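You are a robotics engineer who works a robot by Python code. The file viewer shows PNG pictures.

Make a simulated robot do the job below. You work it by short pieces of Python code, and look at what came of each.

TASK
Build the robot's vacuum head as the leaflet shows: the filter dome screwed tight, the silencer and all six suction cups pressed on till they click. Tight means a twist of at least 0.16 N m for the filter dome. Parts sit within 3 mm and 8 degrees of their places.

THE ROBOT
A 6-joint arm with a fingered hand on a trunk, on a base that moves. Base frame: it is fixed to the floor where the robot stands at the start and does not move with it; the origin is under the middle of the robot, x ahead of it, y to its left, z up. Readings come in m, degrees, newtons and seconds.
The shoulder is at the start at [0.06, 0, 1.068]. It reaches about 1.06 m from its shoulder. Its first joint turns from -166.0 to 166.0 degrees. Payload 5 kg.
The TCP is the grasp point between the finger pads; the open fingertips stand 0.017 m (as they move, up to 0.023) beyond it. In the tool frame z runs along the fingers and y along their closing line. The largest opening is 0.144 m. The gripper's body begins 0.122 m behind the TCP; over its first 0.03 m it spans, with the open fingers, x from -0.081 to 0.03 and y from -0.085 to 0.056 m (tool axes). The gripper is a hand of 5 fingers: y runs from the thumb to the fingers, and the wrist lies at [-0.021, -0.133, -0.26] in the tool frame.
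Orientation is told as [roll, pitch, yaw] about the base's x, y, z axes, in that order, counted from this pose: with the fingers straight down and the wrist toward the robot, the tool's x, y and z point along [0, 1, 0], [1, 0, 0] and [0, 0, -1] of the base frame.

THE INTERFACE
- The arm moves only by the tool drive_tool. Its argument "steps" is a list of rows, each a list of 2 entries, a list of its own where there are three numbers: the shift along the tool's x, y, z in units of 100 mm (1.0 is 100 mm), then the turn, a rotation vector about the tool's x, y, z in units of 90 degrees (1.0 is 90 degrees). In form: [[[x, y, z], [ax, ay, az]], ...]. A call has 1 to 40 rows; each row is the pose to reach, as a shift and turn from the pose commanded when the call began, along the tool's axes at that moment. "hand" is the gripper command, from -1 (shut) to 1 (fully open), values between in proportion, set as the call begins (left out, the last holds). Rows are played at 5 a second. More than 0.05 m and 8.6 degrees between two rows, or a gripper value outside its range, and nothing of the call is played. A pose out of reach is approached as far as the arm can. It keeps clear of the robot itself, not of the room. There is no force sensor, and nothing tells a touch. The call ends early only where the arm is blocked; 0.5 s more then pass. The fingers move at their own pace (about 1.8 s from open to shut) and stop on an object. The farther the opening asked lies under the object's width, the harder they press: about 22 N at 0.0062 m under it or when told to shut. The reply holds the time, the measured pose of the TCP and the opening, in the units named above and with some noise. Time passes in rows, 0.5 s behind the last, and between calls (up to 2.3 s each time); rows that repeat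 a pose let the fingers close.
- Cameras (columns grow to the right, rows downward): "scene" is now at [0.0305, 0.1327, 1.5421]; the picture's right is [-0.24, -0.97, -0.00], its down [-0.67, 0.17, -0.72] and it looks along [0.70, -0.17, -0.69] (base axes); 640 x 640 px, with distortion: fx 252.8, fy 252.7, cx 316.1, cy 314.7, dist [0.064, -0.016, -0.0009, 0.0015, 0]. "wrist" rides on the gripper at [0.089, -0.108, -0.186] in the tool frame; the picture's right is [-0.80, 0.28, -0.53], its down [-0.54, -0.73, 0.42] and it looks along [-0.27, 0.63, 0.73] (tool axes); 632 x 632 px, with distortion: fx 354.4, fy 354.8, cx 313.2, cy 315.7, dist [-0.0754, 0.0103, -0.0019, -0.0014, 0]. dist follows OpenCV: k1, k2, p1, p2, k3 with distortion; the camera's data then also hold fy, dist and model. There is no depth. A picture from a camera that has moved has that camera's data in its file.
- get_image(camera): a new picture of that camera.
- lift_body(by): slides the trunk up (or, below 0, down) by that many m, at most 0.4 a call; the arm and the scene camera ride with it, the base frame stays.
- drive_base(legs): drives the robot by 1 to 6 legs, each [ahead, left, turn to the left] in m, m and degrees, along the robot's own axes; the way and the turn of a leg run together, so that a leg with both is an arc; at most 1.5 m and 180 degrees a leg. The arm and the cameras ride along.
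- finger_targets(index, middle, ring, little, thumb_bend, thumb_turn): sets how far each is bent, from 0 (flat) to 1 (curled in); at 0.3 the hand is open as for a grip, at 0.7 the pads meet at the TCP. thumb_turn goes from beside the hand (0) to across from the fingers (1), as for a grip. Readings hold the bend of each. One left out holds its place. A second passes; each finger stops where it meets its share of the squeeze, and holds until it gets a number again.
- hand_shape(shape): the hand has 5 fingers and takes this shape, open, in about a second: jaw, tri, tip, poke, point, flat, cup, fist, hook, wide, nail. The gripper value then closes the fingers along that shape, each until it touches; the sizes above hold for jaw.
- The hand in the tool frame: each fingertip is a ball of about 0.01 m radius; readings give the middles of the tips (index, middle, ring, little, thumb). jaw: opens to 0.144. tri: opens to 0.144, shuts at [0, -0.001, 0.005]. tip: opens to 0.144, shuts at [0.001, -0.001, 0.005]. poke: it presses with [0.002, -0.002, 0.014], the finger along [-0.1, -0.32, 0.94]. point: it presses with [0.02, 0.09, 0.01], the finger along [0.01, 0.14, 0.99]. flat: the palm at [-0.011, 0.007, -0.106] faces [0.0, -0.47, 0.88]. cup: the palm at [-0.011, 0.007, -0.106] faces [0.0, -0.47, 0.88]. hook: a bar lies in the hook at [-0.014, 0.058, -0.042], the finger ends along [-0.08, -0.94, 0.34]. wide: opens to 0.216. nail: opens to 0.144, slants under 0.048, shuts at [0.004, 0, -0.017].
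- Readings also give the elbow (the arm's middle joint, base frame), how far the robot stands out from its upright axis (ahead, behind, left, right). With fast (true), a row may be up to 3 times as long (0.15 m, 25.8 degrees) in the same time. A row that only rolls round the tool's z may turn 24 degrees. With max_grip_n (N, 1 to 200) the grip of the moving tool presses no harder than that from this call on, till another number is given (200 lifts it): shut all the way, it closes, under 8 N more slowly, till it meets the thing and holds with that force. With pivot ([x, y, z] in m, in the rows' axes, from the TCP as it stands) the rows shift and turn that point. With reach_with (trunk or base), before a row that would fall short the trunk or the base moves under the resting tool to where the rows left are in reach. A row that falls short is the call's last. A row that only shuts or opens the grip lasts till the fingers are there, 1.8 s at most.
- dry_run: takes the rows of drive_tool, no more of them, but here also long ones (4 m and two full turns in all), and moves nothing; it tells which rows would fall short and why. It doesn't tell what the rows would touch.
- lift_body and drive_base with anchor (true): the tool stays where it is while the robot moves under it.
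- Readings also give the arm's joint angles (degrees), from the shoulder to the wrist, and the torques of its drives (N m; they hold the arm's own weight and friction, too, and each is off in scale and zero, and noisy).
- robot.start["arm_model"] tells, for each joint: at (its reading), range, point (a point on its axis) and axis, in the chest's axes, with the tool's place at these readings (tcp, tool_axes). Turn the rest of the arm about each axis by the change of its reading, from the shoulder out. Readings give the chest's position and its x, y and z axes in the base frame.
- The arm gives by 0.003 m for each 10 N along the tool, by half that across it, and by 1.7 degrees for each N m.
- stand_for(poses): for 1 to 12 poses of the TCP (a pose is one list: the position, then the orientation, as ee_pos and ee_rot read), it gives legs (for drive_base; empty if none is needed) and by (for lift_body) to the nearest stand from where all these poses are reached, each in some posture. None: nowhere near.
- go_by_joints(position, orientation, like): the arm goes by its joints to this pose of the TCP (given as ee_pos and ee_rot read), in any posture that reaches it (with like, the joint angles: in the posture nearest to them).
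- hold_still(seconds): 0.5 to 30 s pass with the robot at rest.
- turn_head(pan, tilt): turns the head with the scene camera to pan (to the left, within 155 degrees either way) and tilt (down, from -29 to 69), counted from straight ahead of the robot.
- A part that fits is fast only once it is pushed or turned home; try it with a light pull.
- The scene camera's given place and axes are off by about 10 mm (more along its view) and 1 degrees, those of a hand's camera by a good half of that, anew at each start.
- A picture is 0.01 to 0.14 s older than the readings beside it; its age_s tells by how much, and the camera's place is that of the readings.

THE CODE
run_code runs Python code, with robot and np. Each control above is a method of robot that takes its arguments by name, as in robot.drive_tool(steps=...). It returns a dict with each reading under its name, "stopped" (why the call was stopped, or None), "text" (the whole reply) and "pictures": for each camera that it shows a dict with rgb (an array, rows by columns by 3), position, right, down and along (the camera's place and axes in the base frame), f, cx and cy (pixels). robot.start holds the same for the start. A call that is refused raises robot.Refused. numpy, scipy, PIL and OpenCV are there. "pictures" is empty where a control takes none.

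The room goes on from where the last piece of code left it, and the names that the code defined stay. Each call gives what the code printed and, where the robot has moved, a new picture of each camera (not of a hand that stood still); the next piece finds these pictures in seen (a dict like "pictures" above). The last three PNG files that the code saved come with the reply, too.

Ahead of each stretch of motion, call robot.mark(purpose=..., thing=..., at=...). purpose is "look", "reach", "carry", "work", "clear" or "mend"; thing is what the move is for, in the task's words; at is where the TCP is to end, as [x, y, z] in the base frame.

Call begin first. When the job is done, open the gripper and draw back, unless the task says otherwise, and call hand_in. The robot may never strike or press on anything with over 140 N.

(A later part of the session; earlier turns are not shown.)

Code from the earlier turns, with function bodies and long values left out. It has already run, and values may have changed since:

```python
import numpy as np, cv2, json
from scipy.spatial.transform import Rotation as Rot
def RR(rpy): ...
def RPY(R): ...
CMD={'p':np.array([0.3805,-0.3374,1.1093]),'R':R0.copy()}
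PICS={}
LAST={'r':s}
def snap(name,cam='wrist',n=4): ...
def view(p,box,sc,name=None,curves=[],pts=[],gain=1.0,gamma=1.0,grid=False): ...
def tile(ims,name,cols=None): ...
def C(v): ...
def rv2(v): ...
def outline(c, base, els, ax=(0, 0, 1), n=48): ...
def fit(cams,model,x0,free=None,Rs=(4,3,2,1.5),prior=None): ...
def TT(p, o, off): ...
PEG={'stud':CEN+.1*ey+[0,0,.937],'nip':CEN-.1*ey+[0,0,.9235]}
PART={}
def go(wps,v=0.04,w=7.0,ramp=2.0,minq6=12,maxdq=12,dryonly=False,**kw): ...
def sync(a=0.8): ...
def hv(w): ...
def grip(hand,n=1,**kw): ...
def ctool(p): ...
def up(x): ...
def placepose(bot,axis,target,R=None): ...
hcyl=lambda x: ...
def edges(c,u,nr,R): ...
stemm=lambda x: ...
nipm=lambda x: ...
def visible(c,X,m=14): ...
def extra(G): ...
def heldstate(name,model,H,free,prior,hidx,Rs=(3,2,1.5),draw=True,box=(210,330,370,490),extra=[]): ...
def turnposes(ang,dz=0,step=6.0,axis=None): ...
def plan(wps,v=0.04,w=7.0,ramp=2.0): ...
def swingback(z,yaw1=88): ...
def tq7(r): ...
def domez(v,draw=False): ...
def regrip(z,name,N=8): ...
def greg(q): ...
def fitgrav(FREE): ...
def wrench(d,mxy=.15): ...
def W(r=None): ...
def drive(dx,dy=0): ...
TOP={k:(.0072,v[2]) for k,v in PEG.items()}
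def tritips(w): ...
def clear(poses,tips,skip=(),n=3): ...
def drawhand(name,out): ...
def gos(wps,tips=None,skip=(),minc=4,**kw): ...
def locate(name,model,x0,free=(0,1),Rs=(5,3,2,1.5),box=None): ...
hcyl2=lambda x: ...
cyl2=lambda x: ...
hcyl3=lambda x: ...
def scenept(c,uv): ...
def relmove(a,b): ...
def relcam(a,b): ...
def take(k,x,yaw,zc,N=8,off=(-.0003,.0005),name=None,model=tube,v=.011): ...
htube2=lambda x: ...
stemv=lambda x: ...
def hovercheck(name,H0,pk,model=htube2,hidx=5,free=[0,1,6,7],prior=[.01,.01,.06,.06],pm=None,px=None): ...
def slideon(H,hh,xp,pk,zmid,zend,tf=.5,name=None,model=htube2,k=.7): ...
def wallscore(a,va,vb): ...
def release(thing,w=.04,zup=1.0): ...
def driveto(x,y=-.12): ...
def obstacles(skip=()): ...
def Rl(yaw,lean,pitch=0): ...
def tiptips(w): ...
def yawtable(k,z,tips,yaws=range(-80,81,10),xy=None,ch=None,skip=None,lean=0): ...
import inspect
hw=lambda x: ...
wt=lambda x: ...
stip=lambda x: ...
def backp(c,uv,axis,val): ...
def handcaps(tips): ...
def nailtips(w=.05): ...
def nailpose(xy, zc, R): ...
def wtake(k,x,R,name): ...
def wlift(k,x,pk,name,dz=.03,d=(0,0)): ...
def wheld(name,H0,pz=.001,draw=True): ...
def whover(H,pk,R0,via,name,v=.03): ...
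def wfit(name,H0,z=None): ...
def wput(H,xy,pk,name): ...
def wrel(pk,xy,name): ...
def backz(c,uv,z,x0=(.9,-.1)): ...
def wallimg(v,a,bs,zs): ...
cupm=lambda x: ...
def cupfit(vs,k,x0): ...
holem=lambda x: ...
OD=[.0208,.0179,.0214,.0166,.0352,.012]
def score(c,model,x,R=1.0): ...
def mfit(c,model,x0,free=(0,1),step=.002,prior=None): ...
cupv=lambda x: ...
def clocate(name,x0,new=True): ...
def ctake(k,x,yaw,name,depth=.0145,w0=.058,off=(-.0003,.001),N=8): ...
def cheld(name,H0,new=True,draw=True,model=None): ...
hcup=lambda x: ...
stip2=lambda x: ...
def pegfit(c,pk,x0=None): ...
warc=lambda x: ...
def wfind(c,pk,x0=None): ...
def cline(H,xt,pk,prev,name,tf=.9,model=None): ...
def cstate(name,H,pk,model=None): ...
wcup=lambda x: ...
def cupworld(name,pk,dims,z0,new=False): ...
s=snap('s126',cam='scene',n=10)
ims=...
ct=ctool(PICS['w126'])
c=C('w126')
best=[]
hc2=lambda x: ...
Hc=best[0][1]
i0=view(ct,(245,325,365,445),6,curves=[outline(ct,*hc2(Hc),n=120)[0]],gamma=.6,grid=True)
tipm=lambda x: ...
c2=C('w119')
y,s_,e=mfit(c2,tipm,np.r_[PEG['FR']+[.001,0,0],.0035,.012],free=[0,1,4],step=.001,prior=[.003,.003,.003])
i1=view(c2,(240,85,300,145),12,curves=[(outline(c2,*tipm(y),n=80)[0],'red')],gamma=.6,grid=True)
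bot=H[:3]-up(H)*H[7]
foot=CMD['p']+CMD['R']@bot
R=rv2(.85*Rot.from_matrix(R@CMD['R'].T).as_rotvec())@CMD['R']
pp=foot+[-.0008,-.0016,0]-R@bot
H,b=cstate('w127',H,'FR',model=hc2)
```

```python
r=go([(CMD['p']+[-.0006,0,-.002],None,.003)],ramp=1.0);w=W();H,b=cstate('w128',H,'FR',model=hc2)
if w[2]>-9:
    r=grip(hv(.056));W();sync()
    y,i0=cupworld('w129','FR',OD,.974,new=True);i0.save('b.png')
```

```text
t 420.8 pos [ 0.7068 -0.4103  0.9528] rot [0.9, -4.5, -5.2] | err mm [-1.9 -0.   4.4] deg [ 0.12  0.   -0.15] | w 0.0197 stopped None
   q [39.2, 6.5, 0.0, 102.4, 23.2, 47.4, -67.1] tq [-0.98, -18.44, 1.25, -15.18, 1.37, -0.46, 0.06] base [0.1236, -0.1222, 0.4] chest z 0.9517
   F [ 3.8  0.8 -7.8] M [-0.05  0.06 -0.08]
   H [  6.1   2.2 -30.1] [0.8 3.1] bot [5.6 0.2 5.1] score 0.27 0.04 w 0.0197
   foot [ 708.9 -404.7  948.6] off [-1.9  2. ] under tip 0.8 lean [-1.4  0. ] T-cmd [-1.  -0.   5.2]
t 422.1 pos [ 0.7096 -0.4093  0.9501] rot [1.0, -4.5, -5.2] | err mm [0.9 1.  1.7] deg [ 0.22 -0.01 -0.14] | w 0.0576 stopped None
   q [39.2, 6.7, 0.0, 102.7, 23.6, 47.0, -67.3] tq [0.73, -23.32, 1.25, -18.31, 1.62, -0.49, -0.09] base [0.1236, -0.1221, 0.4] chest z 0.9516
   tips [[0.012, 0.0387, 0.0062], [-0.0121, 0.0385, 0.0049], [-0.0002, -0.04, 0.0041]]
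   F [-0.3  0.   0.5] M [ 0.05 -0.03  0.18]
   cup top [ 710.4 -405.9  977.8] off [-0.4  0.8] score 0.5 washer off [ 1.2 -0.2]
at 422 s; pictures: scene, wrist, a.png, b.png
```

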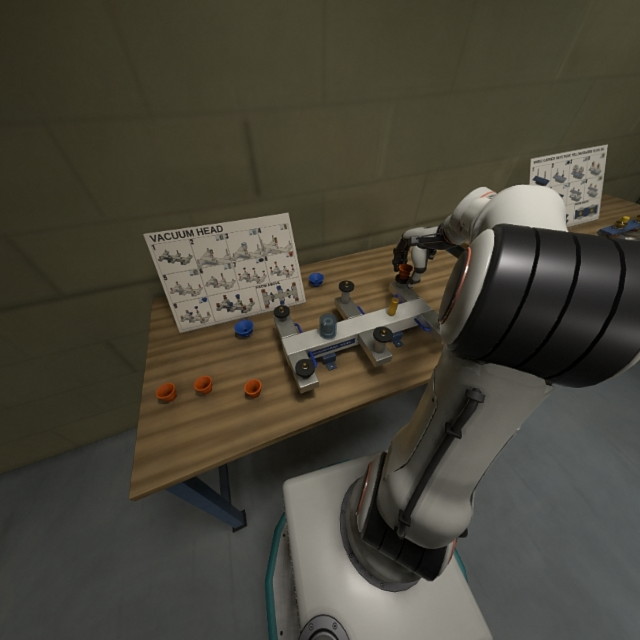

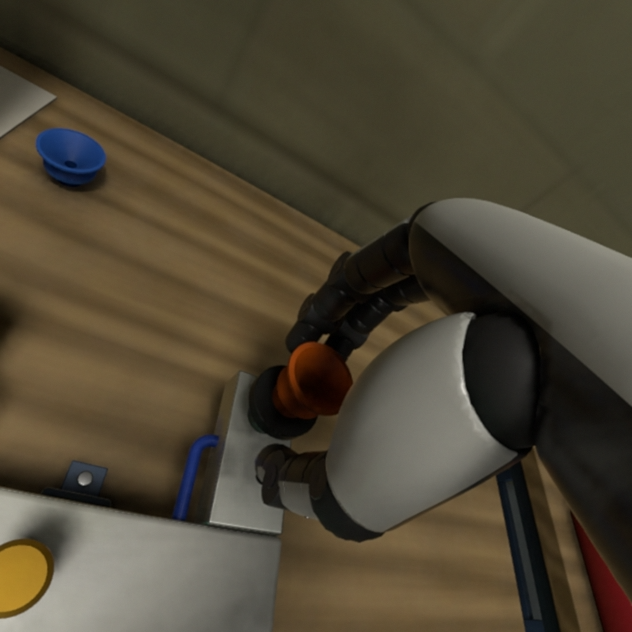

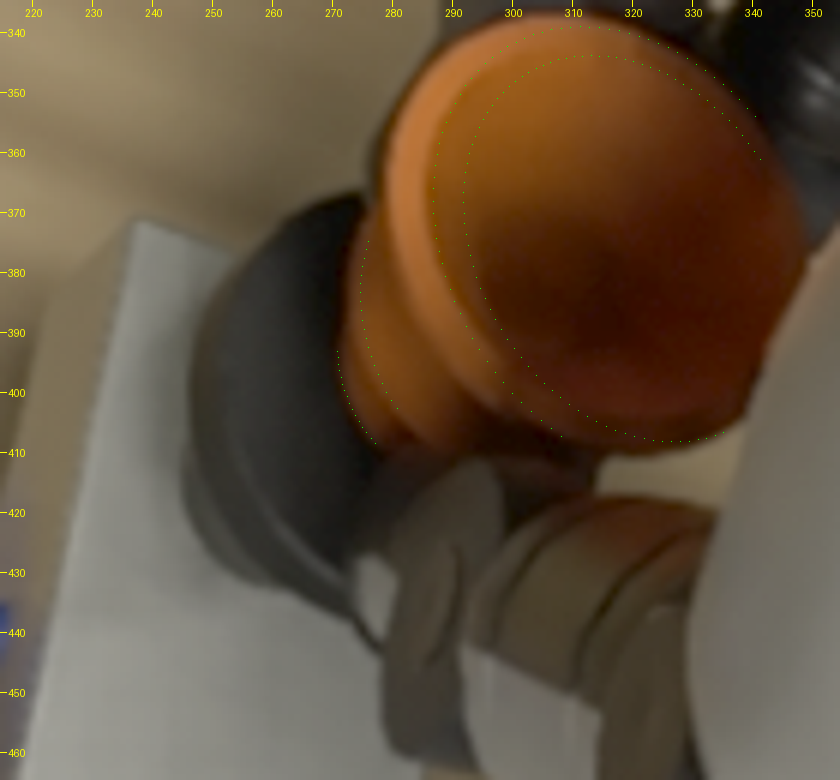

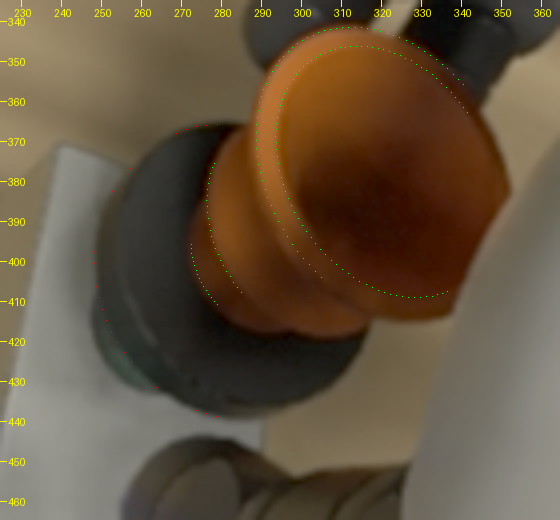

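```python
pk='FR';cxy=PEG[pk][:2]+[.0002,.0002]
R0=RR((0,0,-5));robot.mark(purpose='work',thing='orange suction cup',at=[*cxy,.985])
pa=TT([*cxy,.999],R0,[0,.004,.005])
r=go([(CMD['p']+[0,0,.03],None,.015),(pa,R0,.012)],ramp=1.3);sync()
y,i0=cupworld('w130','FR',OD,.977,new=True)
r=grip(-1,max_grip_n=30)
def circum(t):
    t=np.array(t)[[0,1,4]];A=2*(t[1:,:2]-t[0,:2]);b_=(t[1:,:2]**2).sum(1)-(t[0,:2]**2).sum();c_=np.linalg.solve(A,b_);return c_,np.linalg.norm(t[0,:2]-c_),t[:,2].mean()
print(circum(r['fingertips']))
snap('w131');tile([i0,view(C('w131'),(225,335,365,465),4,gamma=.6,grid=True)],'a.png')
```

```text
t 423.6 pos [ 0.7075 -0.4085  1.0046] rot [-0.4, 0.1, -5.3] | err mm [ 0.5 -2.4  0.6] deg [-0.4   0.12 -5.3 ] | w 0.0574 stopped None
   q [37.2, 6.5, 0.0, 93.6, 8.7, 58.0, -58.2] tq [0.06, -22.98, 0.93, -18.11, 1.31, -0.77, 0.04] base [0.1236, -0.1222, 0.4] chest z 0.9517
   cup top [ 711.2 -407.7  977.1] off [ 0.4 -1. ] score 0.63 washer off [ 1.2 -1.7]
t 426.1 pos [ 0.7075 -0.4086  1.0043] rot [-0.4, 0.1, -5.3] | err mm [ 0.6 -0.9 -0.2] deg [-0.1   0.06 -3.03] | w 0.0002 stopped None
   q [37.2, 6.5, 0.0, 93.6, 8.8, 58.0, -58.3] tq [0.44, -22.97, 1.34, -18.3, 1.38, -0.72, -0.05] base [0.1236, -0.1222, 0.4] chest z 0.9517
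   tips [[0.0127, 0.0056, 0.0066], [-0.0132, 0.0063, 0.0056], [0.0004, -0.0084, 0.0049]]
(array([-0.0003,  0.0046]), np.float64(0.01302429007697471), np.float64(0.005699999999999999))
at 426 s; pictures: scene, wrist, a.png
```

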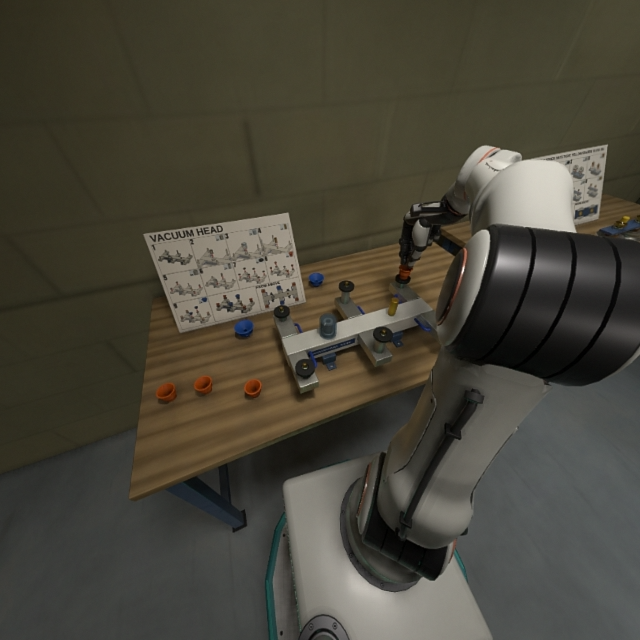

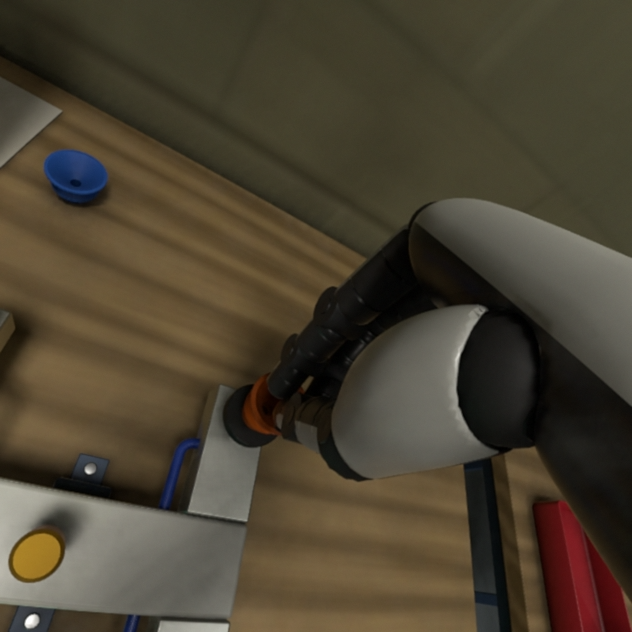

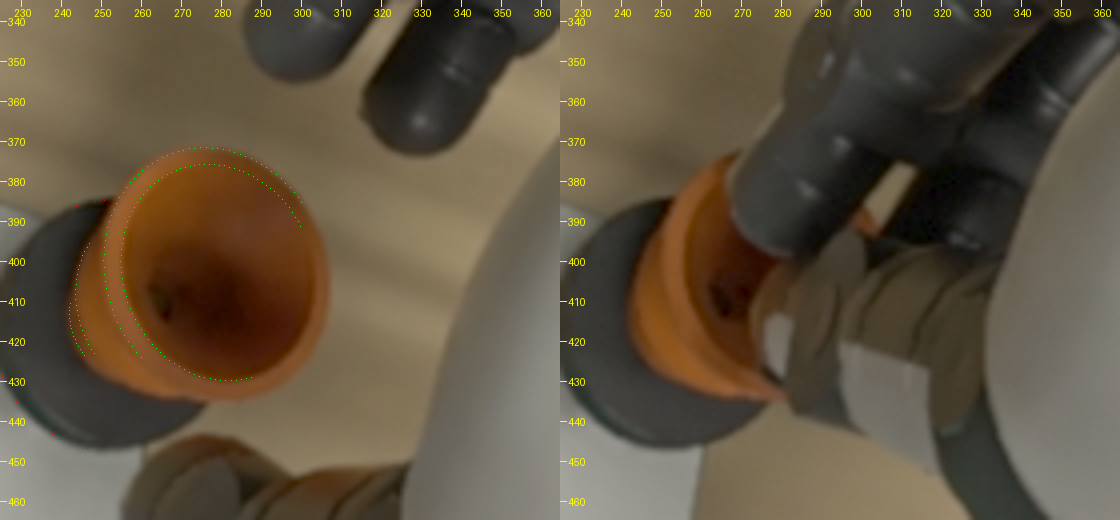

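```python
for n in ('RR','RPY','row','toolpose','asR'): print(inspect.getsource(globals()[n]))
import types
used=set()
def names(co):
    s_=set(co.co_names)
    for k in co.co_consts:
        if isinstance(k,types.CodeType): s_|=names(k)
    return s_
for n,f in list(globals().items()):
    if isinstance(f,types.FunctionType) and f.__globals__ is globals(): used|=names(f.__code__)
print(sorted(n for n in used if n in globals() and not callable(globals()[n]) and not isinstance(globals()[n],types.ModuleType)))
```

```text
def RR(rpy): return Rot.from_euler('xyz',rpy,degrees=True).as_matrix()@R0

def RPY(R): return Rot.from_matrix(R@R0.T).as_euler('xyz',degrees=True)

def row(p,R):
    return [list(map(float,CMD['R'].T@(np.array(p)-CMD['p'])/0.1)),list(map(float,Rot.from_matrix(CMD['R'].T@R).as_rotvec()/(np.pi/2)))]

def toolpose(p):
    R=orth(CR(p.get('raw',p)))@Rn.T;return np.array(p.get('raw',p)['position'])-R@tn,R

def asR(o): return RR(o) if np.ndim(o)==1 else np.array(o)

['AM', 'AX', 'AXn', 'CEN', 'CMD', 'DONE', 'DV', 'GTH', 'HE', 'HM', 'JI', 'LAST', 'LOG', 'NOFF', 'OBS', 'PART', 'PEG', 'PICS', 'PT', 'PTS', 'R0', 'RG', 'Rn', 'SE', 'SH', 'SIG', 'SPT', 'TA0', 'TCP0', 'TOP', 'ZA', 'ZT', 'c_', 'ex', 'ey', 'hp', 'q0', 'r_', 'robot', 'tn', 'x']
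at 426 s; pictures: none, as the robot has not moved
```

```python
R0=np.array([[0,1.,0],[1,0,0],[0,0,-1]]);sync(1.0);print(RPY(CMD['R']),CMD['p'])
for v in ('w130','w131'): PICS[v]['eR']=RR(PICS[v]['rd']['ee_rot'])
y,i0=cupworld('w130','FR',OD,.977)
parc=lambda x:(x[:3],[('c',0,x[3],-70,20),('c',0,x[4],-60,20),('c',-x[5],x[6],-45,12),('c',-x[7],x[8],-35,15)])
def gap(name,pk,y,xw0):
    # height of the cup over the washer, free of the hand's pose error
    snap(name,n=8);c=C(name);xw,_=fit([c],warc,xw0,free=[0,1],Rs=(3,2,1.5));y0=y.copy();y0[:2]+=xw[:2]-xw0[:2];best=None
    for dz in (0,-.002,-.004):
        y1,_=fit([c],parc,y0+np.r_[0,0,dz,np.zeros(6)],free=[2],Rs=(2.5,2,1.5));s_=score(c,parc,y1)
        if best is None or s_>best[1]: best=(y1,s_)
    return best[0],best[1],view(c,(225,345,325,455),4,curves=[outline(c,*parc(best[0]),n=120)[0],(outline(c,*warc(xw),n=80)[0],'red')],gamma=.6)
xw0=wfind(C('w130'),'FR');cxy=y[:2].copy();Rp=RR((0,0,-5))
ims=[];ycur=y.copy()
for i,zt in enumerate((.9835,.9765,.9705,.9645)):
    pa=TT([*cxy,zt],Rp,[0,.004,.0057])
    r=go([(pa,Rp,.005 if i==0 else .003)],ramp=1.2,quiet=True);w=wrench(r)[0]
    y1,s_,im=gap(f'w13{2+i}','FR',np.r_[y[:2],ycur[2],y[3:]],xw0);ycur=y1;ims.append(im)
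    print(zt,'ee',r['ee_pos'],r['ee_rot'],'F',w[:3].round(1),'cup top',round(y1[2]*1e3,1),round(s_,2),'tips',[r['fingertips'][j] for j in (0,1,4)])
    if w[2]<-34 or np.linalg.norm(w[:2])>10: break
tile(ims,'a.png')
```

```text
[-0.3574  0.0301 -5.3378] [ 0.7069 -0.4082  1.0043]
   cup top [ 711.4 -407.7  976.5] off [ 0.6 -1. ] score 0.64 washer off [ 1.2 -1.5]
0.9835 ee [0.7067, -0.4059, 0.9909] [0.1, -0.2, -4.8] F [ 0.3  1.7 -4.5] cup top 975.0 0.58 tips [[0.0121, 0.0043, 0.0045], [-0.0115, 0.0041, 0.0038], [0.0003, -0.0075, 0.003]]
0.9765 ee [0.7077, -0.4069, 0.9917] [0.2, -0.6, -4.8] F [  1.    1.1 -15.7] cup top 975.0 0.58 tips [[0.0119, 0.0031, 0.0047], [-0.0121, 0.003, 0.0037], [0.0003, -0.0075, 0.003]]
0.9705 ee [0.7089, -0.4073, 0.9907] [0.5, -1.0, -4.9] F [  0.8  -0.9 -26.2] cup top 975.1 0.6 tips [[0.0106, 0.0032, 0.0052], [-0.0127, 0.0029, 0.0039], [0.0003, -0.0075, 0.003]]
!!! t: 430.4
ee_pos: [0.709, -0.4072, 0.9905]
ee_rot: [0.4, -1.3, -5.0]
gripper_width: 0.0002
shape: tri
bend: [0.71, 0.72, 1.0, 1.0, 0.71, 1.0]
fingertips: [[0.0109, 0.0016, 0.0037], [-0.0127, 0.0029, 0.0039], [-0.0362, -0.0054, -0.0926], [-0.052, -0.0076, -0.1006], [0.0004, -0.0085, 0.0032]]
joint angles: [37.7, 6.8, 0.0, 95.8, 12.8, 55.2, -60.4]
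joint torques: [-0.71, -2.63, 1.45, 0.31, -1.94, 0.86, -0.65]
elbow: [0.2463, -0.1707, 1.297]
joints allow a turn about the tool's z of: [150.0, -90.0]
trunk travel left (down, up): [-0.36, 0.23]
robot x, y, heading: [0.1236, -0.1222, 0.4]
stands out: [0.648, 0.319, 0.319, 0.38]
chest position: [0.1194, -0.1196, 0.952]
chest axes: [[1.0, 0.0028, 0.0008], [-0.0028, 1.0, -0.0003], [-0.0008, 0.0003, 1.0]]
head pan, tilt: [-14.0, 43.9]
t 430.4 pos [ 0.709  -0.4072  0.9905] rot [0.4, -1.3, -5.0] | err mm [ 1.6  0.1 20.3] deg [ 0.29 -1.33  0.  ] | w 0.0002 stopped None
   q [37.7, 6.8, 0.0, 95.8, 12.8, 55.2, -60.4] tq [-0.71, -2.63, 1.45, 0.31, -1.94, 0.86, -0.65] base [0.1236, -0.1222, 0.4] chest z 0.952
Traceback (most recent call last):
  File "code172", line 16, in <module>
    r=go([(pa,Rp,.005 if i==0 else .003)],ramp=1.2,quiet=True);w=wrench(r)[0]
  File "code21", line 18, in go
    if not dryonly: return play(poses,**kw)
                           ~~~~^^^^^^^^^^^^
  File "code7", line 35, in play
    print('!!!',r['text']);show(r);raise RuntimeError('stopped')
                                   ^^^^^^^^^^^^^^^^^^^^^^^^^^^^^
RuntimeError: stopped
at 430 s; pictures: scene, wrist
```

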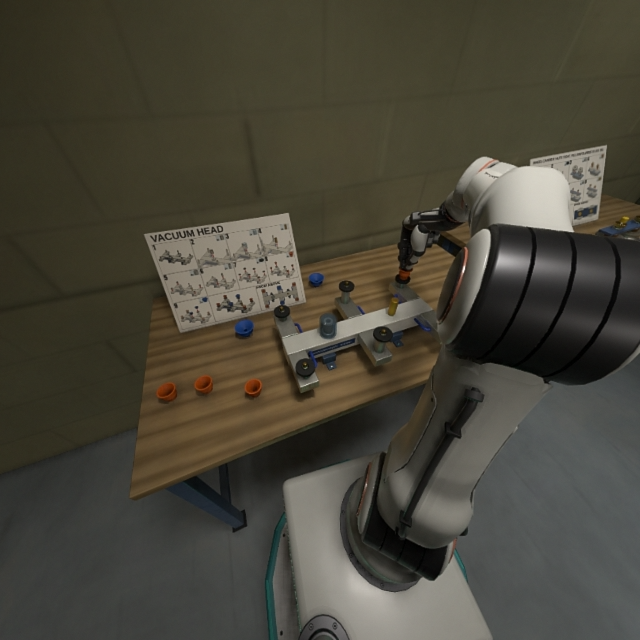

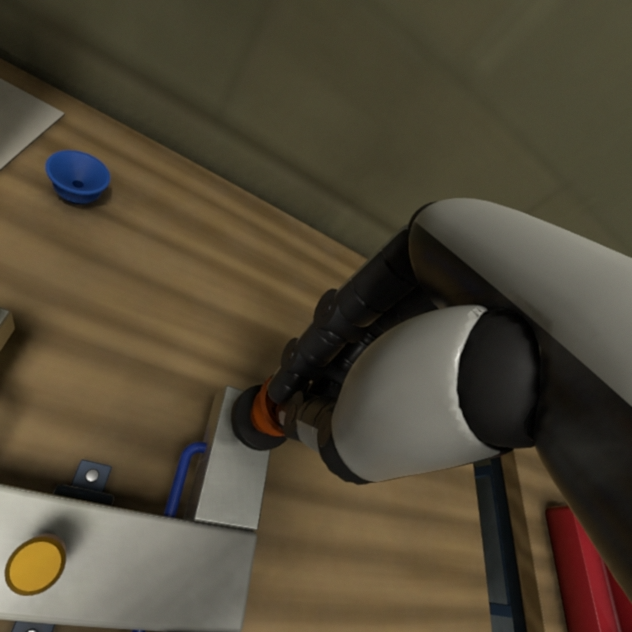

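```python
w=W();y1,s_,im=gap('w135','FR',np.r_[y[:2],ycur[2],y[3:]],xw0);print(round(y1[2]*1e3,1),s_);ims.append(im)
for a_,b_ in (('w132','w133'),('w133','w134'),('w134','w135')): print(relmove(a_,b_))
tile([view(C(v),(228,370,298,450),6,gamma=.6,grid=True) for v in ('w131','w132','w134','w135')],'a.png')
```

```text
F [ -0.3   1.5 -35.8] M [-0.15  0.07  0.22]
975.1 0.5834946690462266
(array([ 0.66,  0.08, -0.41]), array([ 0.07, -0.4 , -0.05]), 101, 0.12)
(array([ 0.92,  0.08, -0.52]), array([ 0.05, -0.31, -0.01]), 106, 0.2)
(array([ 0.12, -0.05, -0.02]), array([ 0.12, -0.32, -0.1 ]), 53, 0.24)
at 430 s; pictures: a.png
```

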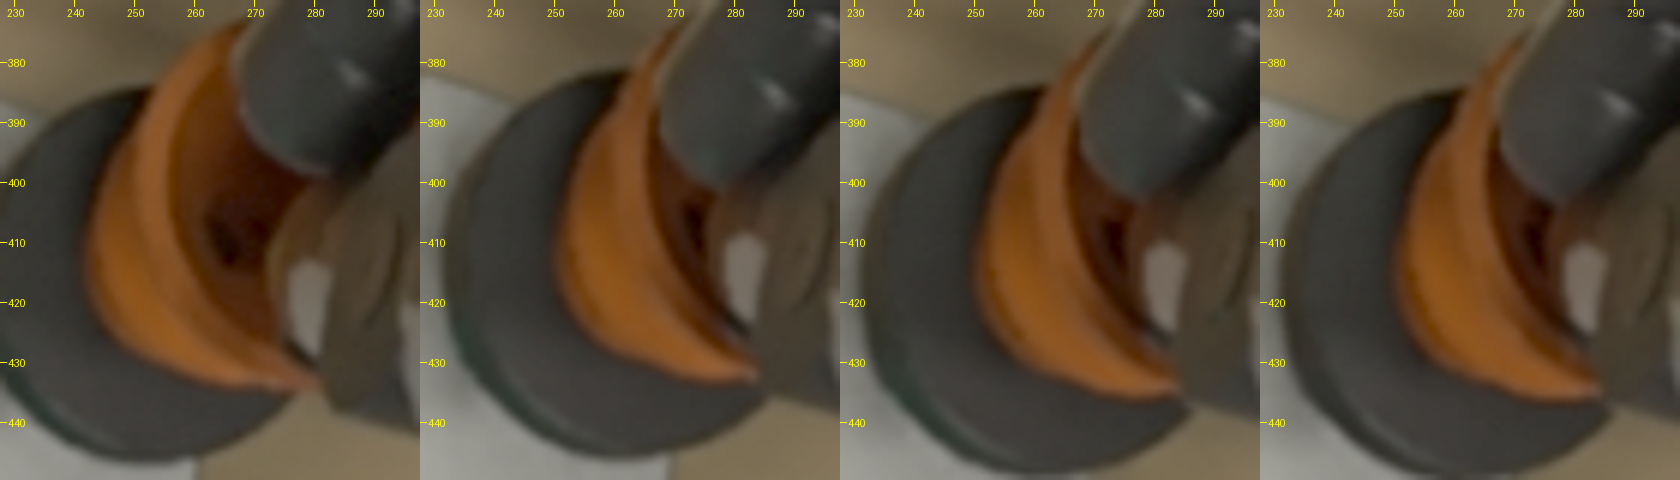

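```python
def cpull(pk,dims,ztop,yaw,cxy,name,w0=.056,depth=.0145,dz=.0045):
    Rp=RR((0,0,yaw))
    r=go([(TT([*cxy,ztop+.017],Rp,[0,.003,.005]),Rp,.012)],ramp=1.2,quiet=True)
    r=grip(hv(w0),quiet=True);sync()
    r=go([(TT([*cxy,ztop-depth],Rp,[-.0003,.001,.005]),Rp,.01)],ramp=1.3,quiet=True);w=W();sync()
    ya,ia=cupworld(name+'a',pk,dims,ztop,new=True)
    r=grip(-1,max_grip_n=6,quiet=True);w0_=W();yb,ib=cupworld(name+'b',pk,dims,ztop,new=True)
    r=go([(CMD['p']+[0,0,dz],None,.003)],ramp=1.0,quiet=True);w=W();yc,ic=cupworld(name,pk,dims,ztop,new=True)
    print('   hand moved',relmove(name+'b',name),'width',r['gripper_width']);tile([ia,ib,ic],'a.png');return w,yb,yc
w,yb,yc=cpull('FR',OD,.975,-5,cxy,'w136')
```

```text
tips [[0.0119, 0.038, 0.0058], [-0.012, 0.0383, 0.0058], [0.0002, -0.0393, 0.004]]
   F [ 0.1  0.1 -0.8] M [ 0.   -0.11  0.04]
   cup top [ 710.4 -406.3  975.8] off [-0.5  0.3] score 0.6 washer off [ 0.7 -0.2]
   tips [[0.0121, 0.022, 0.0056], [-0.0114, 0.0212, 0.0048], [-0.0004, -0.0248, 0.0036]]
   F [-1.2  0.1  0.6] M [ 0.   -0.06  0.04]
   cup top [ 710.4 -406.2  975.9] off [-0.4  0.5] score 0.56 washer off [ 0.6 -0.2]
   F [-1.4  0.4  8.3] M [0.05 0.07 0.12]
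   cup top [ 710.2 -406.3  975.5] off [-0.6  0.3] score 0.63 washer off [ 0.3 -0.2]
   hand moved (array([-0.11, -0.26,  1.33]), array([ 0.02, -0.14,  0.01]), 88, 0.15) width 0.0247
at 437 s; pictures: scene, wrist, a.png
```

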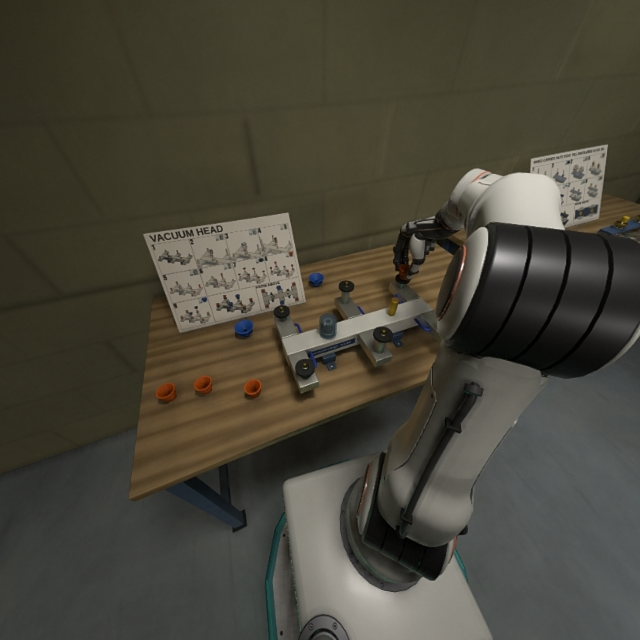

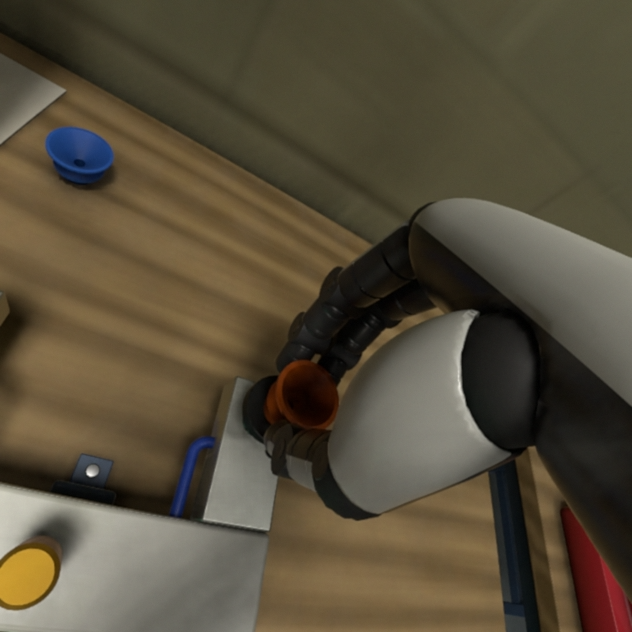

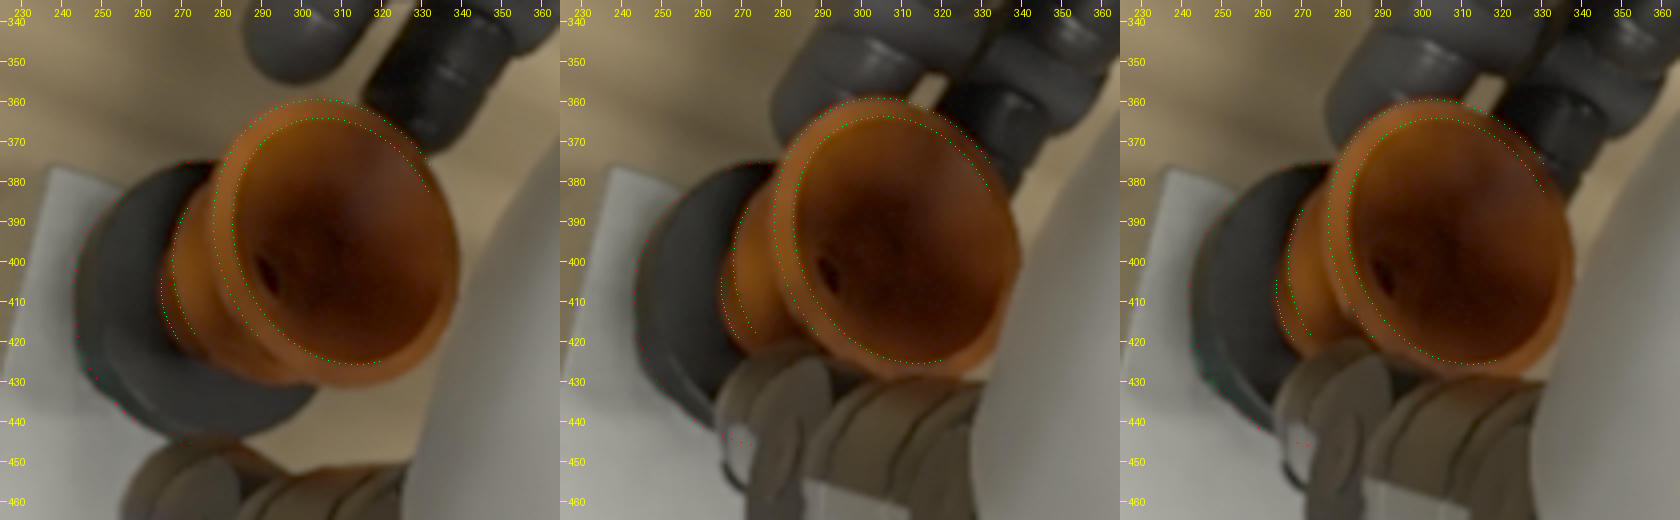

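```python
TOP['FR']=(.0229,.977)
robot.mark(purpose='clear',thing='orange suction cup',at=[*CMD['p'][:2],1.03])
r=grip(hv(.058),quiet=True,max_grip_n=30);sync()
p=PART['o3'];robot.mark(purpose='reach',thing='orange suction cup',at=[*p[:2],.845])
c0=CMD['p'].copy()
r=gos([(c0+[0,0,.05],None,.018),([.70,-.30,1.05],(0,0,3),.035)],tips=tritips(.058),minc=2);sync()
r=driveto(-.06)
hp=np.r_[p[:2],.905]
r=gos([([.505,.03,1.04],(0,0,18),.045),(hp+[0,0,.07],(0,0,22),.035),(hp,(0,0,22),.02)],skip=['o3'],tips=tritips(.058));sync()
x,c=clocate('w137',np.r_[p[:2],.8555,OD])
```

```text
tips [[0.0134, 0.0392, 0.0067], [-0.0119, 0.0396, 0.0054], [0.0001, -0.04, 0.0036]]
   clear [('FR', 6, 8), ('arm', 53, 8), ('beam', 60, 8)]
t 440.7 pos [ 0.7003 -0.2996  1.0523] rot [0.0, 0.3, 2.8] | err mm [0.3 0.4 2.3] deg [-0.02  0.3  -0.2 ] | w 0.0568 stopped None
   q [28.4, -1.6, 0.0, 96.1, 4.6, 64.5, -56.4] tq [0.7, -19.45, 0.85, -19.4, 1.42, -0.76, -0.06] base [0.1236, -0.1222, 0.4] chest z 0.9516
t 442.4 pos [ 0.5176 -0.3013  1.052 ] rot [0.0, 0.2, 2.8] | err mm [ 0.8 -0.4  0.4] deg [-0.03  0.01  0.02] | w 0.0568 stopped None
   q [28.5, -1.7, 0.0, 96.2, 4.8, 64.4, -56.5] tq [0.47, -19.4, 1.55, -18.82, 1.3, -0.81, -0.04] base [-0.0643, -0.1183, 0.3] chest z 0.9524
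   clear [('NM', 53, 8), ('beam', 62, 7), ('arm', 62, 7)]
t 446.7 pos [0.4984 0.0999 0.9044] rot [0.0, 0.1, 22.2] | err mm [ 0.6  1.5 -0.6] deg [-0.04  0.09  0.2 ] | w 0.0568 stopped None
   q [-20.7, -2.3, 0.0, 117.8, -6.3, 31.9, -10.8] tq [0.75, -19.68, 2.01, -17.84, 0.31, -1.7, 0.04] base [-0.0644, -0.1183, 0.3] chest z 0.9515
   found [498.3  99.2 855.5] moved [0.6 0.8 0. ] score 0.53 0.12 tool [-0.6  0.2 48.8]
at 447 s; pictures: scene, wrist, a.png
```

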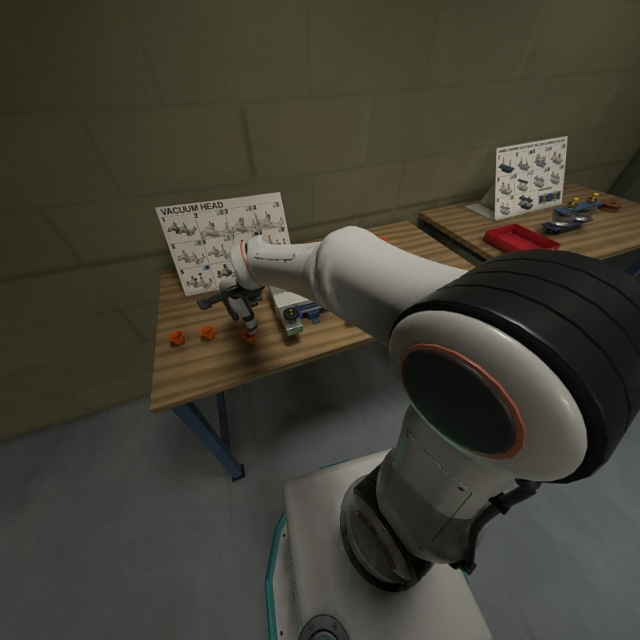

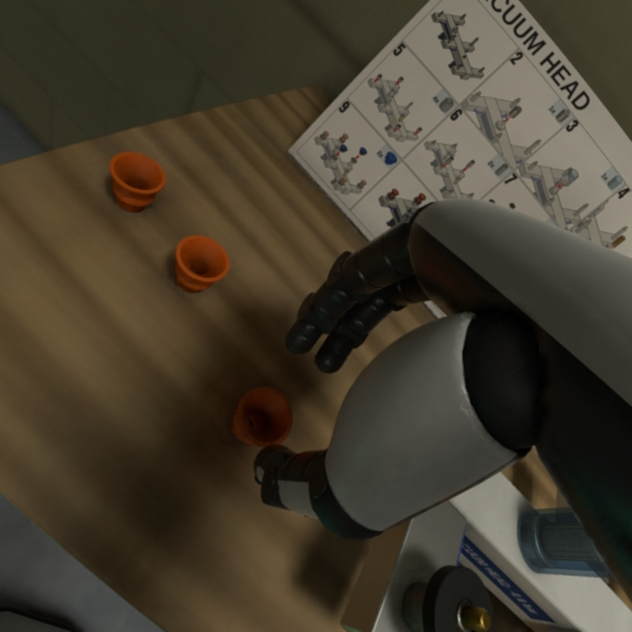

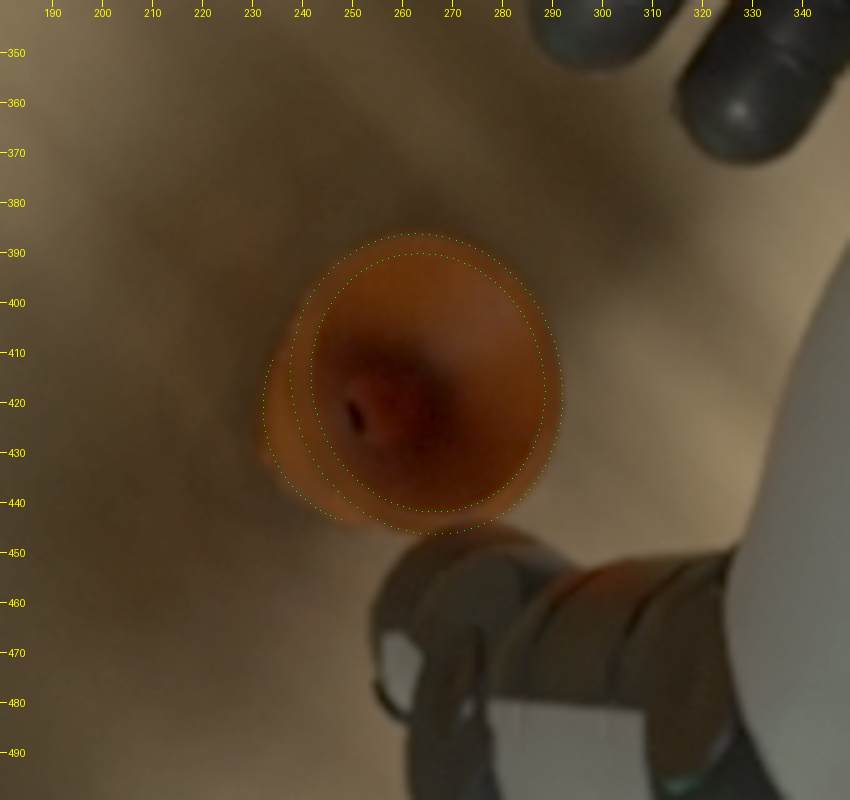

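```python
x,c=ctake('o3',x,22,'w138',off=(0,.0012))
def chover(x,c,pk,yaw,via,name,dims,model=None,hz=.04,v=.035,thing='orange suction cup'):
    H0=np.r_[c['TR'].T@(x[:3]-c['T']),dims,0,0]
    robot.mark(purpose='carry',thing=thing,at=[*PEG[pk][:2],PEG[pk][2]+.015])
    pp,R=placepose(H0[:3]-up(H0)*H0[7],up(np.array([0,.02])),PEG[pk]+[0,0,hz],RR((0,0,yaw)));c0=CMD['p'].copy()
    r=gos([(c0+[0,0,.02],None,.012)]+via(c0,pp,R)+[(pp+[0,0,.008],R,v),(pp,R,.01)],skip=[pk]);sync();print('  ',[r['fingertips'][i] for i in (0,1,4)],circum(r['fingertips']))
    H=cheld(name,np.r_[H0[:2],H0[2]-.001,dims,0,.02],draw=False,model=model);c=C(name);xt=pegfit(c,pk)
    view(c,(205,335,355,465),6,'a.png',curves=[outline(ctool(PICS[name]),*(model or hcup)(H),n=120)[0],(outline(c,*stip2(xt),n=80)[0],'red')],gamma=.6,grid=True)
    return H0,H,xt
H0,H,xt=chover(x,c,'NR',-15,lambda c0,pp,R:[(c0+[0,-.005,.15],None,.03),([.49,-.03,1.05],(0,0,12),.04),([.50,-.30,1.05],(0,0,-8),.048)],'w139',OD)
```

```text
clear [('beam', 40, 7), ('arm', 40, 7), ('NL', 45, 13)]
t 448.6 pos [0.4973 0.0984 0.8457] rot [0.0, 0.2, 21.9] | err mm [ 0.1 -0.3 -0.3] deg [-0.07  0.19 -0.1 ] | w 0.0568 stopped None
   q [-20.8, 1.6, 0.0, 122.3, -4.1, 22.3, -7.7] tq [1.31, -19.22, 1.19, -16.7, 0.29, -1.79, -0.02] base [-0.0644, -0.1183, 0.3] chest z 0.9515
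   F [ 0.7 -0.4 -1.2] M [0.07 0.03 0.  ]
   found [498.4  99.1 855.5] moved [ 0.1 -0.1  0. ] score 0.59 0.18 tool [ 0.2  1.1 -9.4]
t 450.3 pos [0.4973 0.0982 0.8459] rot [0.0, 0.2, 21.9] | err mm [-0.  -0.4 -0.2] deg [-0.04  0.05  0.02] | w 0.0226 stopped None
   q [-20.8, 1.5, 0.0, 122.3, -4.1, 22.3, -7.7] tq [0.86, -19.4, 1.41, -16.77, 0.11, -1.58, -0.02] base [-0.0644, -0.1183, 0.3] chest z 0.9515
   tips [[0.0128, 0.0196, 0.0059], [-0.0122, 0.0191, 0.0057], [0.0001, -0.0275, 0.004]]
   F [-0.6 -0.6 -0.2] M [-0.02  0.03 -0.  ]
   found [496.5  97.8 855.5] moved [-1.9 -1.3  0. ] score 0.55 0.2 tool [-0.2 -1.1 -9.2]
   clear [('beam', 40, 7), ('arm', 40, 7), ('NL', 47, 14)]
t 455.8 pos [ 0.5117 -0.4312  1.0168] rot [0.1, -1.4, -15.0] | err mm [-1.1 -1.5  1.3] deg [ 0.03 -0.27  0.  ] | w 0.0223 stopped None
   q [38.5, 4.2, 0.0, 94.9, 5.3, 54.5, -46.8] tq [0.17, -23.07, 0.52, -18.67, 1.1, -1.24, 0.03] base [-0.0644, -0.1183, 0.3] chest z 0.951
   [[0.0128, 0.0196, 0.0059], [-0.0122, 0.0191, 0.0057], [-0.0005, -0.024, 0.005]] (array([ 0.0007, -0.0005]), np.float64(0.023493741369311972), np.float64(0.005533333333333334))
   H [  0.5  -1.1 -10.5] [-2.9  0.7] bot [ 2.3 -1.5 24.6] score 0.43 0.14 w 0.0223
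   tip [-0.34 -1.13] 0.65 washer [-0.36 -1.52] 0.09
at 456 s; pictures: scene, wrist, a.png
```

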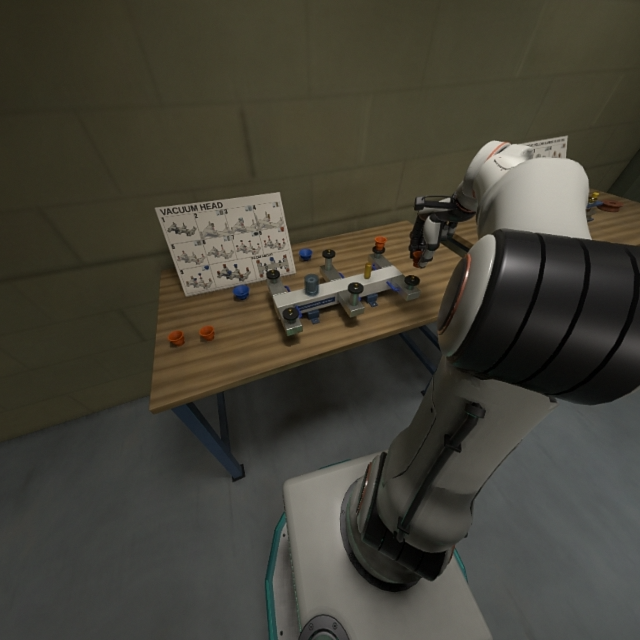

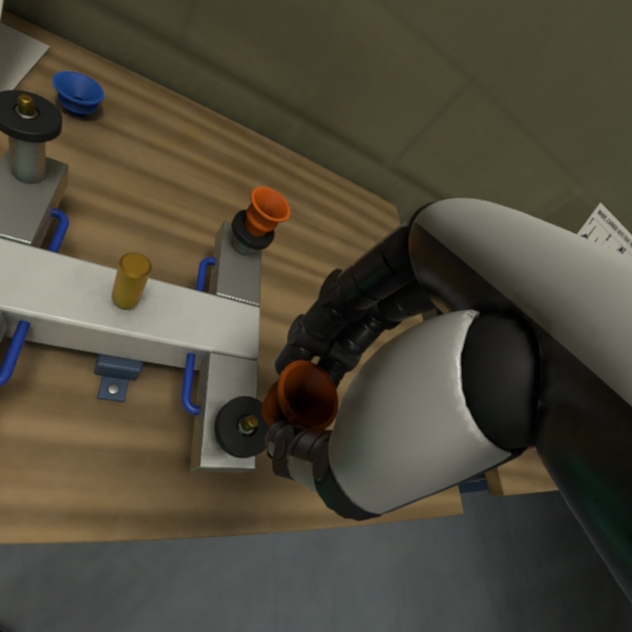

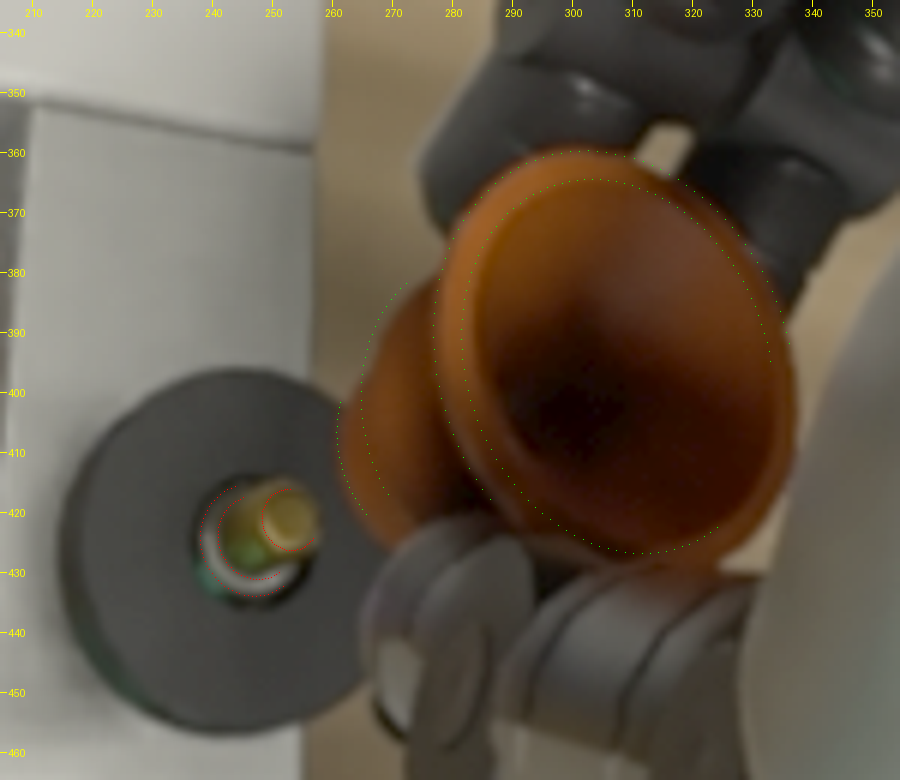

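```python
def cheld(name,H0,new=True,draw=True,model=None,multi=True):
    model=model or hcup
    if new: snap(name,n=8)
    ct=ctool(PICS[name]);res=[]
    starts=[(0,0,0,0)]+([(dx,dy,tx,ty) for dx,dy in ((0,0),(-.001,.001),(.001,-.001),(.001,.001),(-.001,-.001)) for tx,ty in ((0,.05),(-.05,0),(.04,0),(0,-.04),(-.04,.08))] if multi else [])
    for dx,dy,tx,ty in starts:
        y=np.array(H0,float);y[:2]+=[dx,dy];y[-2:]+=[tx,ty]
        y,e=fit([ct],model,y,free=[0,1,2,9,10],prior=[.005,.005,.0007,.1,.1],Rs=(2.5,2,1.5));res.append((score(ct,model,y),e,y))
    res.sort(key=lambda a:-a[0]);s_,e,H=res[0];bot=H[:3]-up(H)*H[7]
    print('   H',(H[:3]*1e3).round(1),np.degrees(np.arctan(H[-2:])).round(1),'bot',(bot*1e3).round(1),'at tips',((H[:3]-up(H)*(.0055-H[2]))[:2]*1e3).round(1),'score',round(s_,2),round(e,2),'w',LAST['r']['gripper_width'])
    if draw: view(ct,(235,335,365,465),7,'a.png',curves=[outline(ct,*model(H),n=120)[0]],gamma=.6,grid=True)
    return H
hcup=lambda x:(x[:3],[('c',0,x[3],-200,10),('c',0,x[4],-200,130),('c',-x[5],x[6],-72,12),('c',-x[7],x[8],-40,35)],up(x))
H=cheld('w139',np.r_[0,-.0005,-.0105,OD,0,.02],new=False)
```

```text
H [  0.   -0.3 -10.6] [-3.   4.5] bot [ 1.9 -3.1 24.4] at tips [ 0.9 -1.6] score 0.54 0.23 w 0.0223
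at 456 s; pictures: a.png
```

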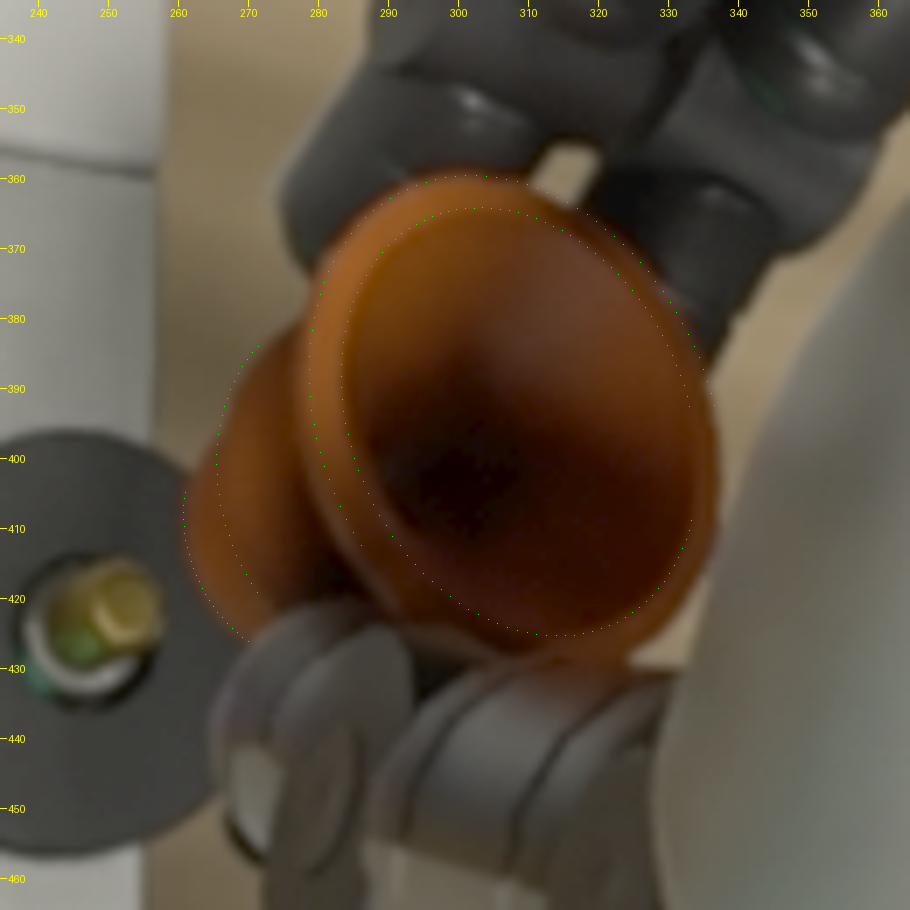

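```python
def cline(H,xt,pk,prev,name,tf=.95,model=None):
    cp=C(prev);dw=xt[:2]-wfind(cp,pk)[:2];bot=H[:3]-up(H)*H[7]
    pp,R=placepose(bot,up(H[-2:]*tf),np.r_[xt[:2],PEG[pk][2]+.004])
    r=go([(pp+[0,0,.004],R,.01),(pp,R,.006)],ramp=1.5,w=2.0);W()
    H2=cheld(name,H,draw=False,model=model,multi=False);c=C(name);xw=wfind(c,pk);peg=xw[:2]+dw
    b=c['T']+c['TR']@(.5*bot+.5*(H2[:3]-up(H2)*H2[7]));off=b[:2]-peg
    print('   foot',(b*1e3).round(1),'peg',(peg*1e3).round(1),'off',(off*1e3).round(2),'by readings',((b[:2]-xt[:2])*1e3).round(2),'lean',np.degrees((c['TR']@up(H2))[:2]).round(1))
    view(c,(215,335,355,465),6,'a.png',curves=[outline(ctool(PICS[name]),*(model or hcup)(H2),n=120)[0],(outline(c,*warc(xw),n=80)[0],'red')],gamma=.6,grid=True)
    return H2,b,off
H,b,off=cline(H,xt,'NR','w139','w140')
```

```text
t 457.3 pos [ 0.5132 -0.4308  0.9774] rot [-2.8, -4.2, -14.9] | err mm [ 0.3  1.  -0.8] deg [0.12 0.08 0.05] | w 0.0208 stopped None
   q [37.6, 2.7, 0.0, 103.2, 10.5, 42.2, -47.3] tq [0.48, -21.27, 1.25, -19.25, 1.03, -1.31, 0.01] base [-0.0644, -0.1183, 0.3] chest z 0.9509
   F [ 0.6 -0.  -0. ] M [0.07 0.05 0.08]
   H [  0.1  -0.5 -10.2] [-3.3  3.4] bot [ 2.2 -2.6 24.9] at tips [ 1.  -1.4] score 0.56 0.18 w 0.0208
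   foot [ 511.8 -429.3  952.9] peg [ 512.2 -430. ] off [-0.36  0.72] by readings [-0.08  1.53] lean [-0.9 -0.3]
at 457 s; pictures: scene, wrist, a.png
```

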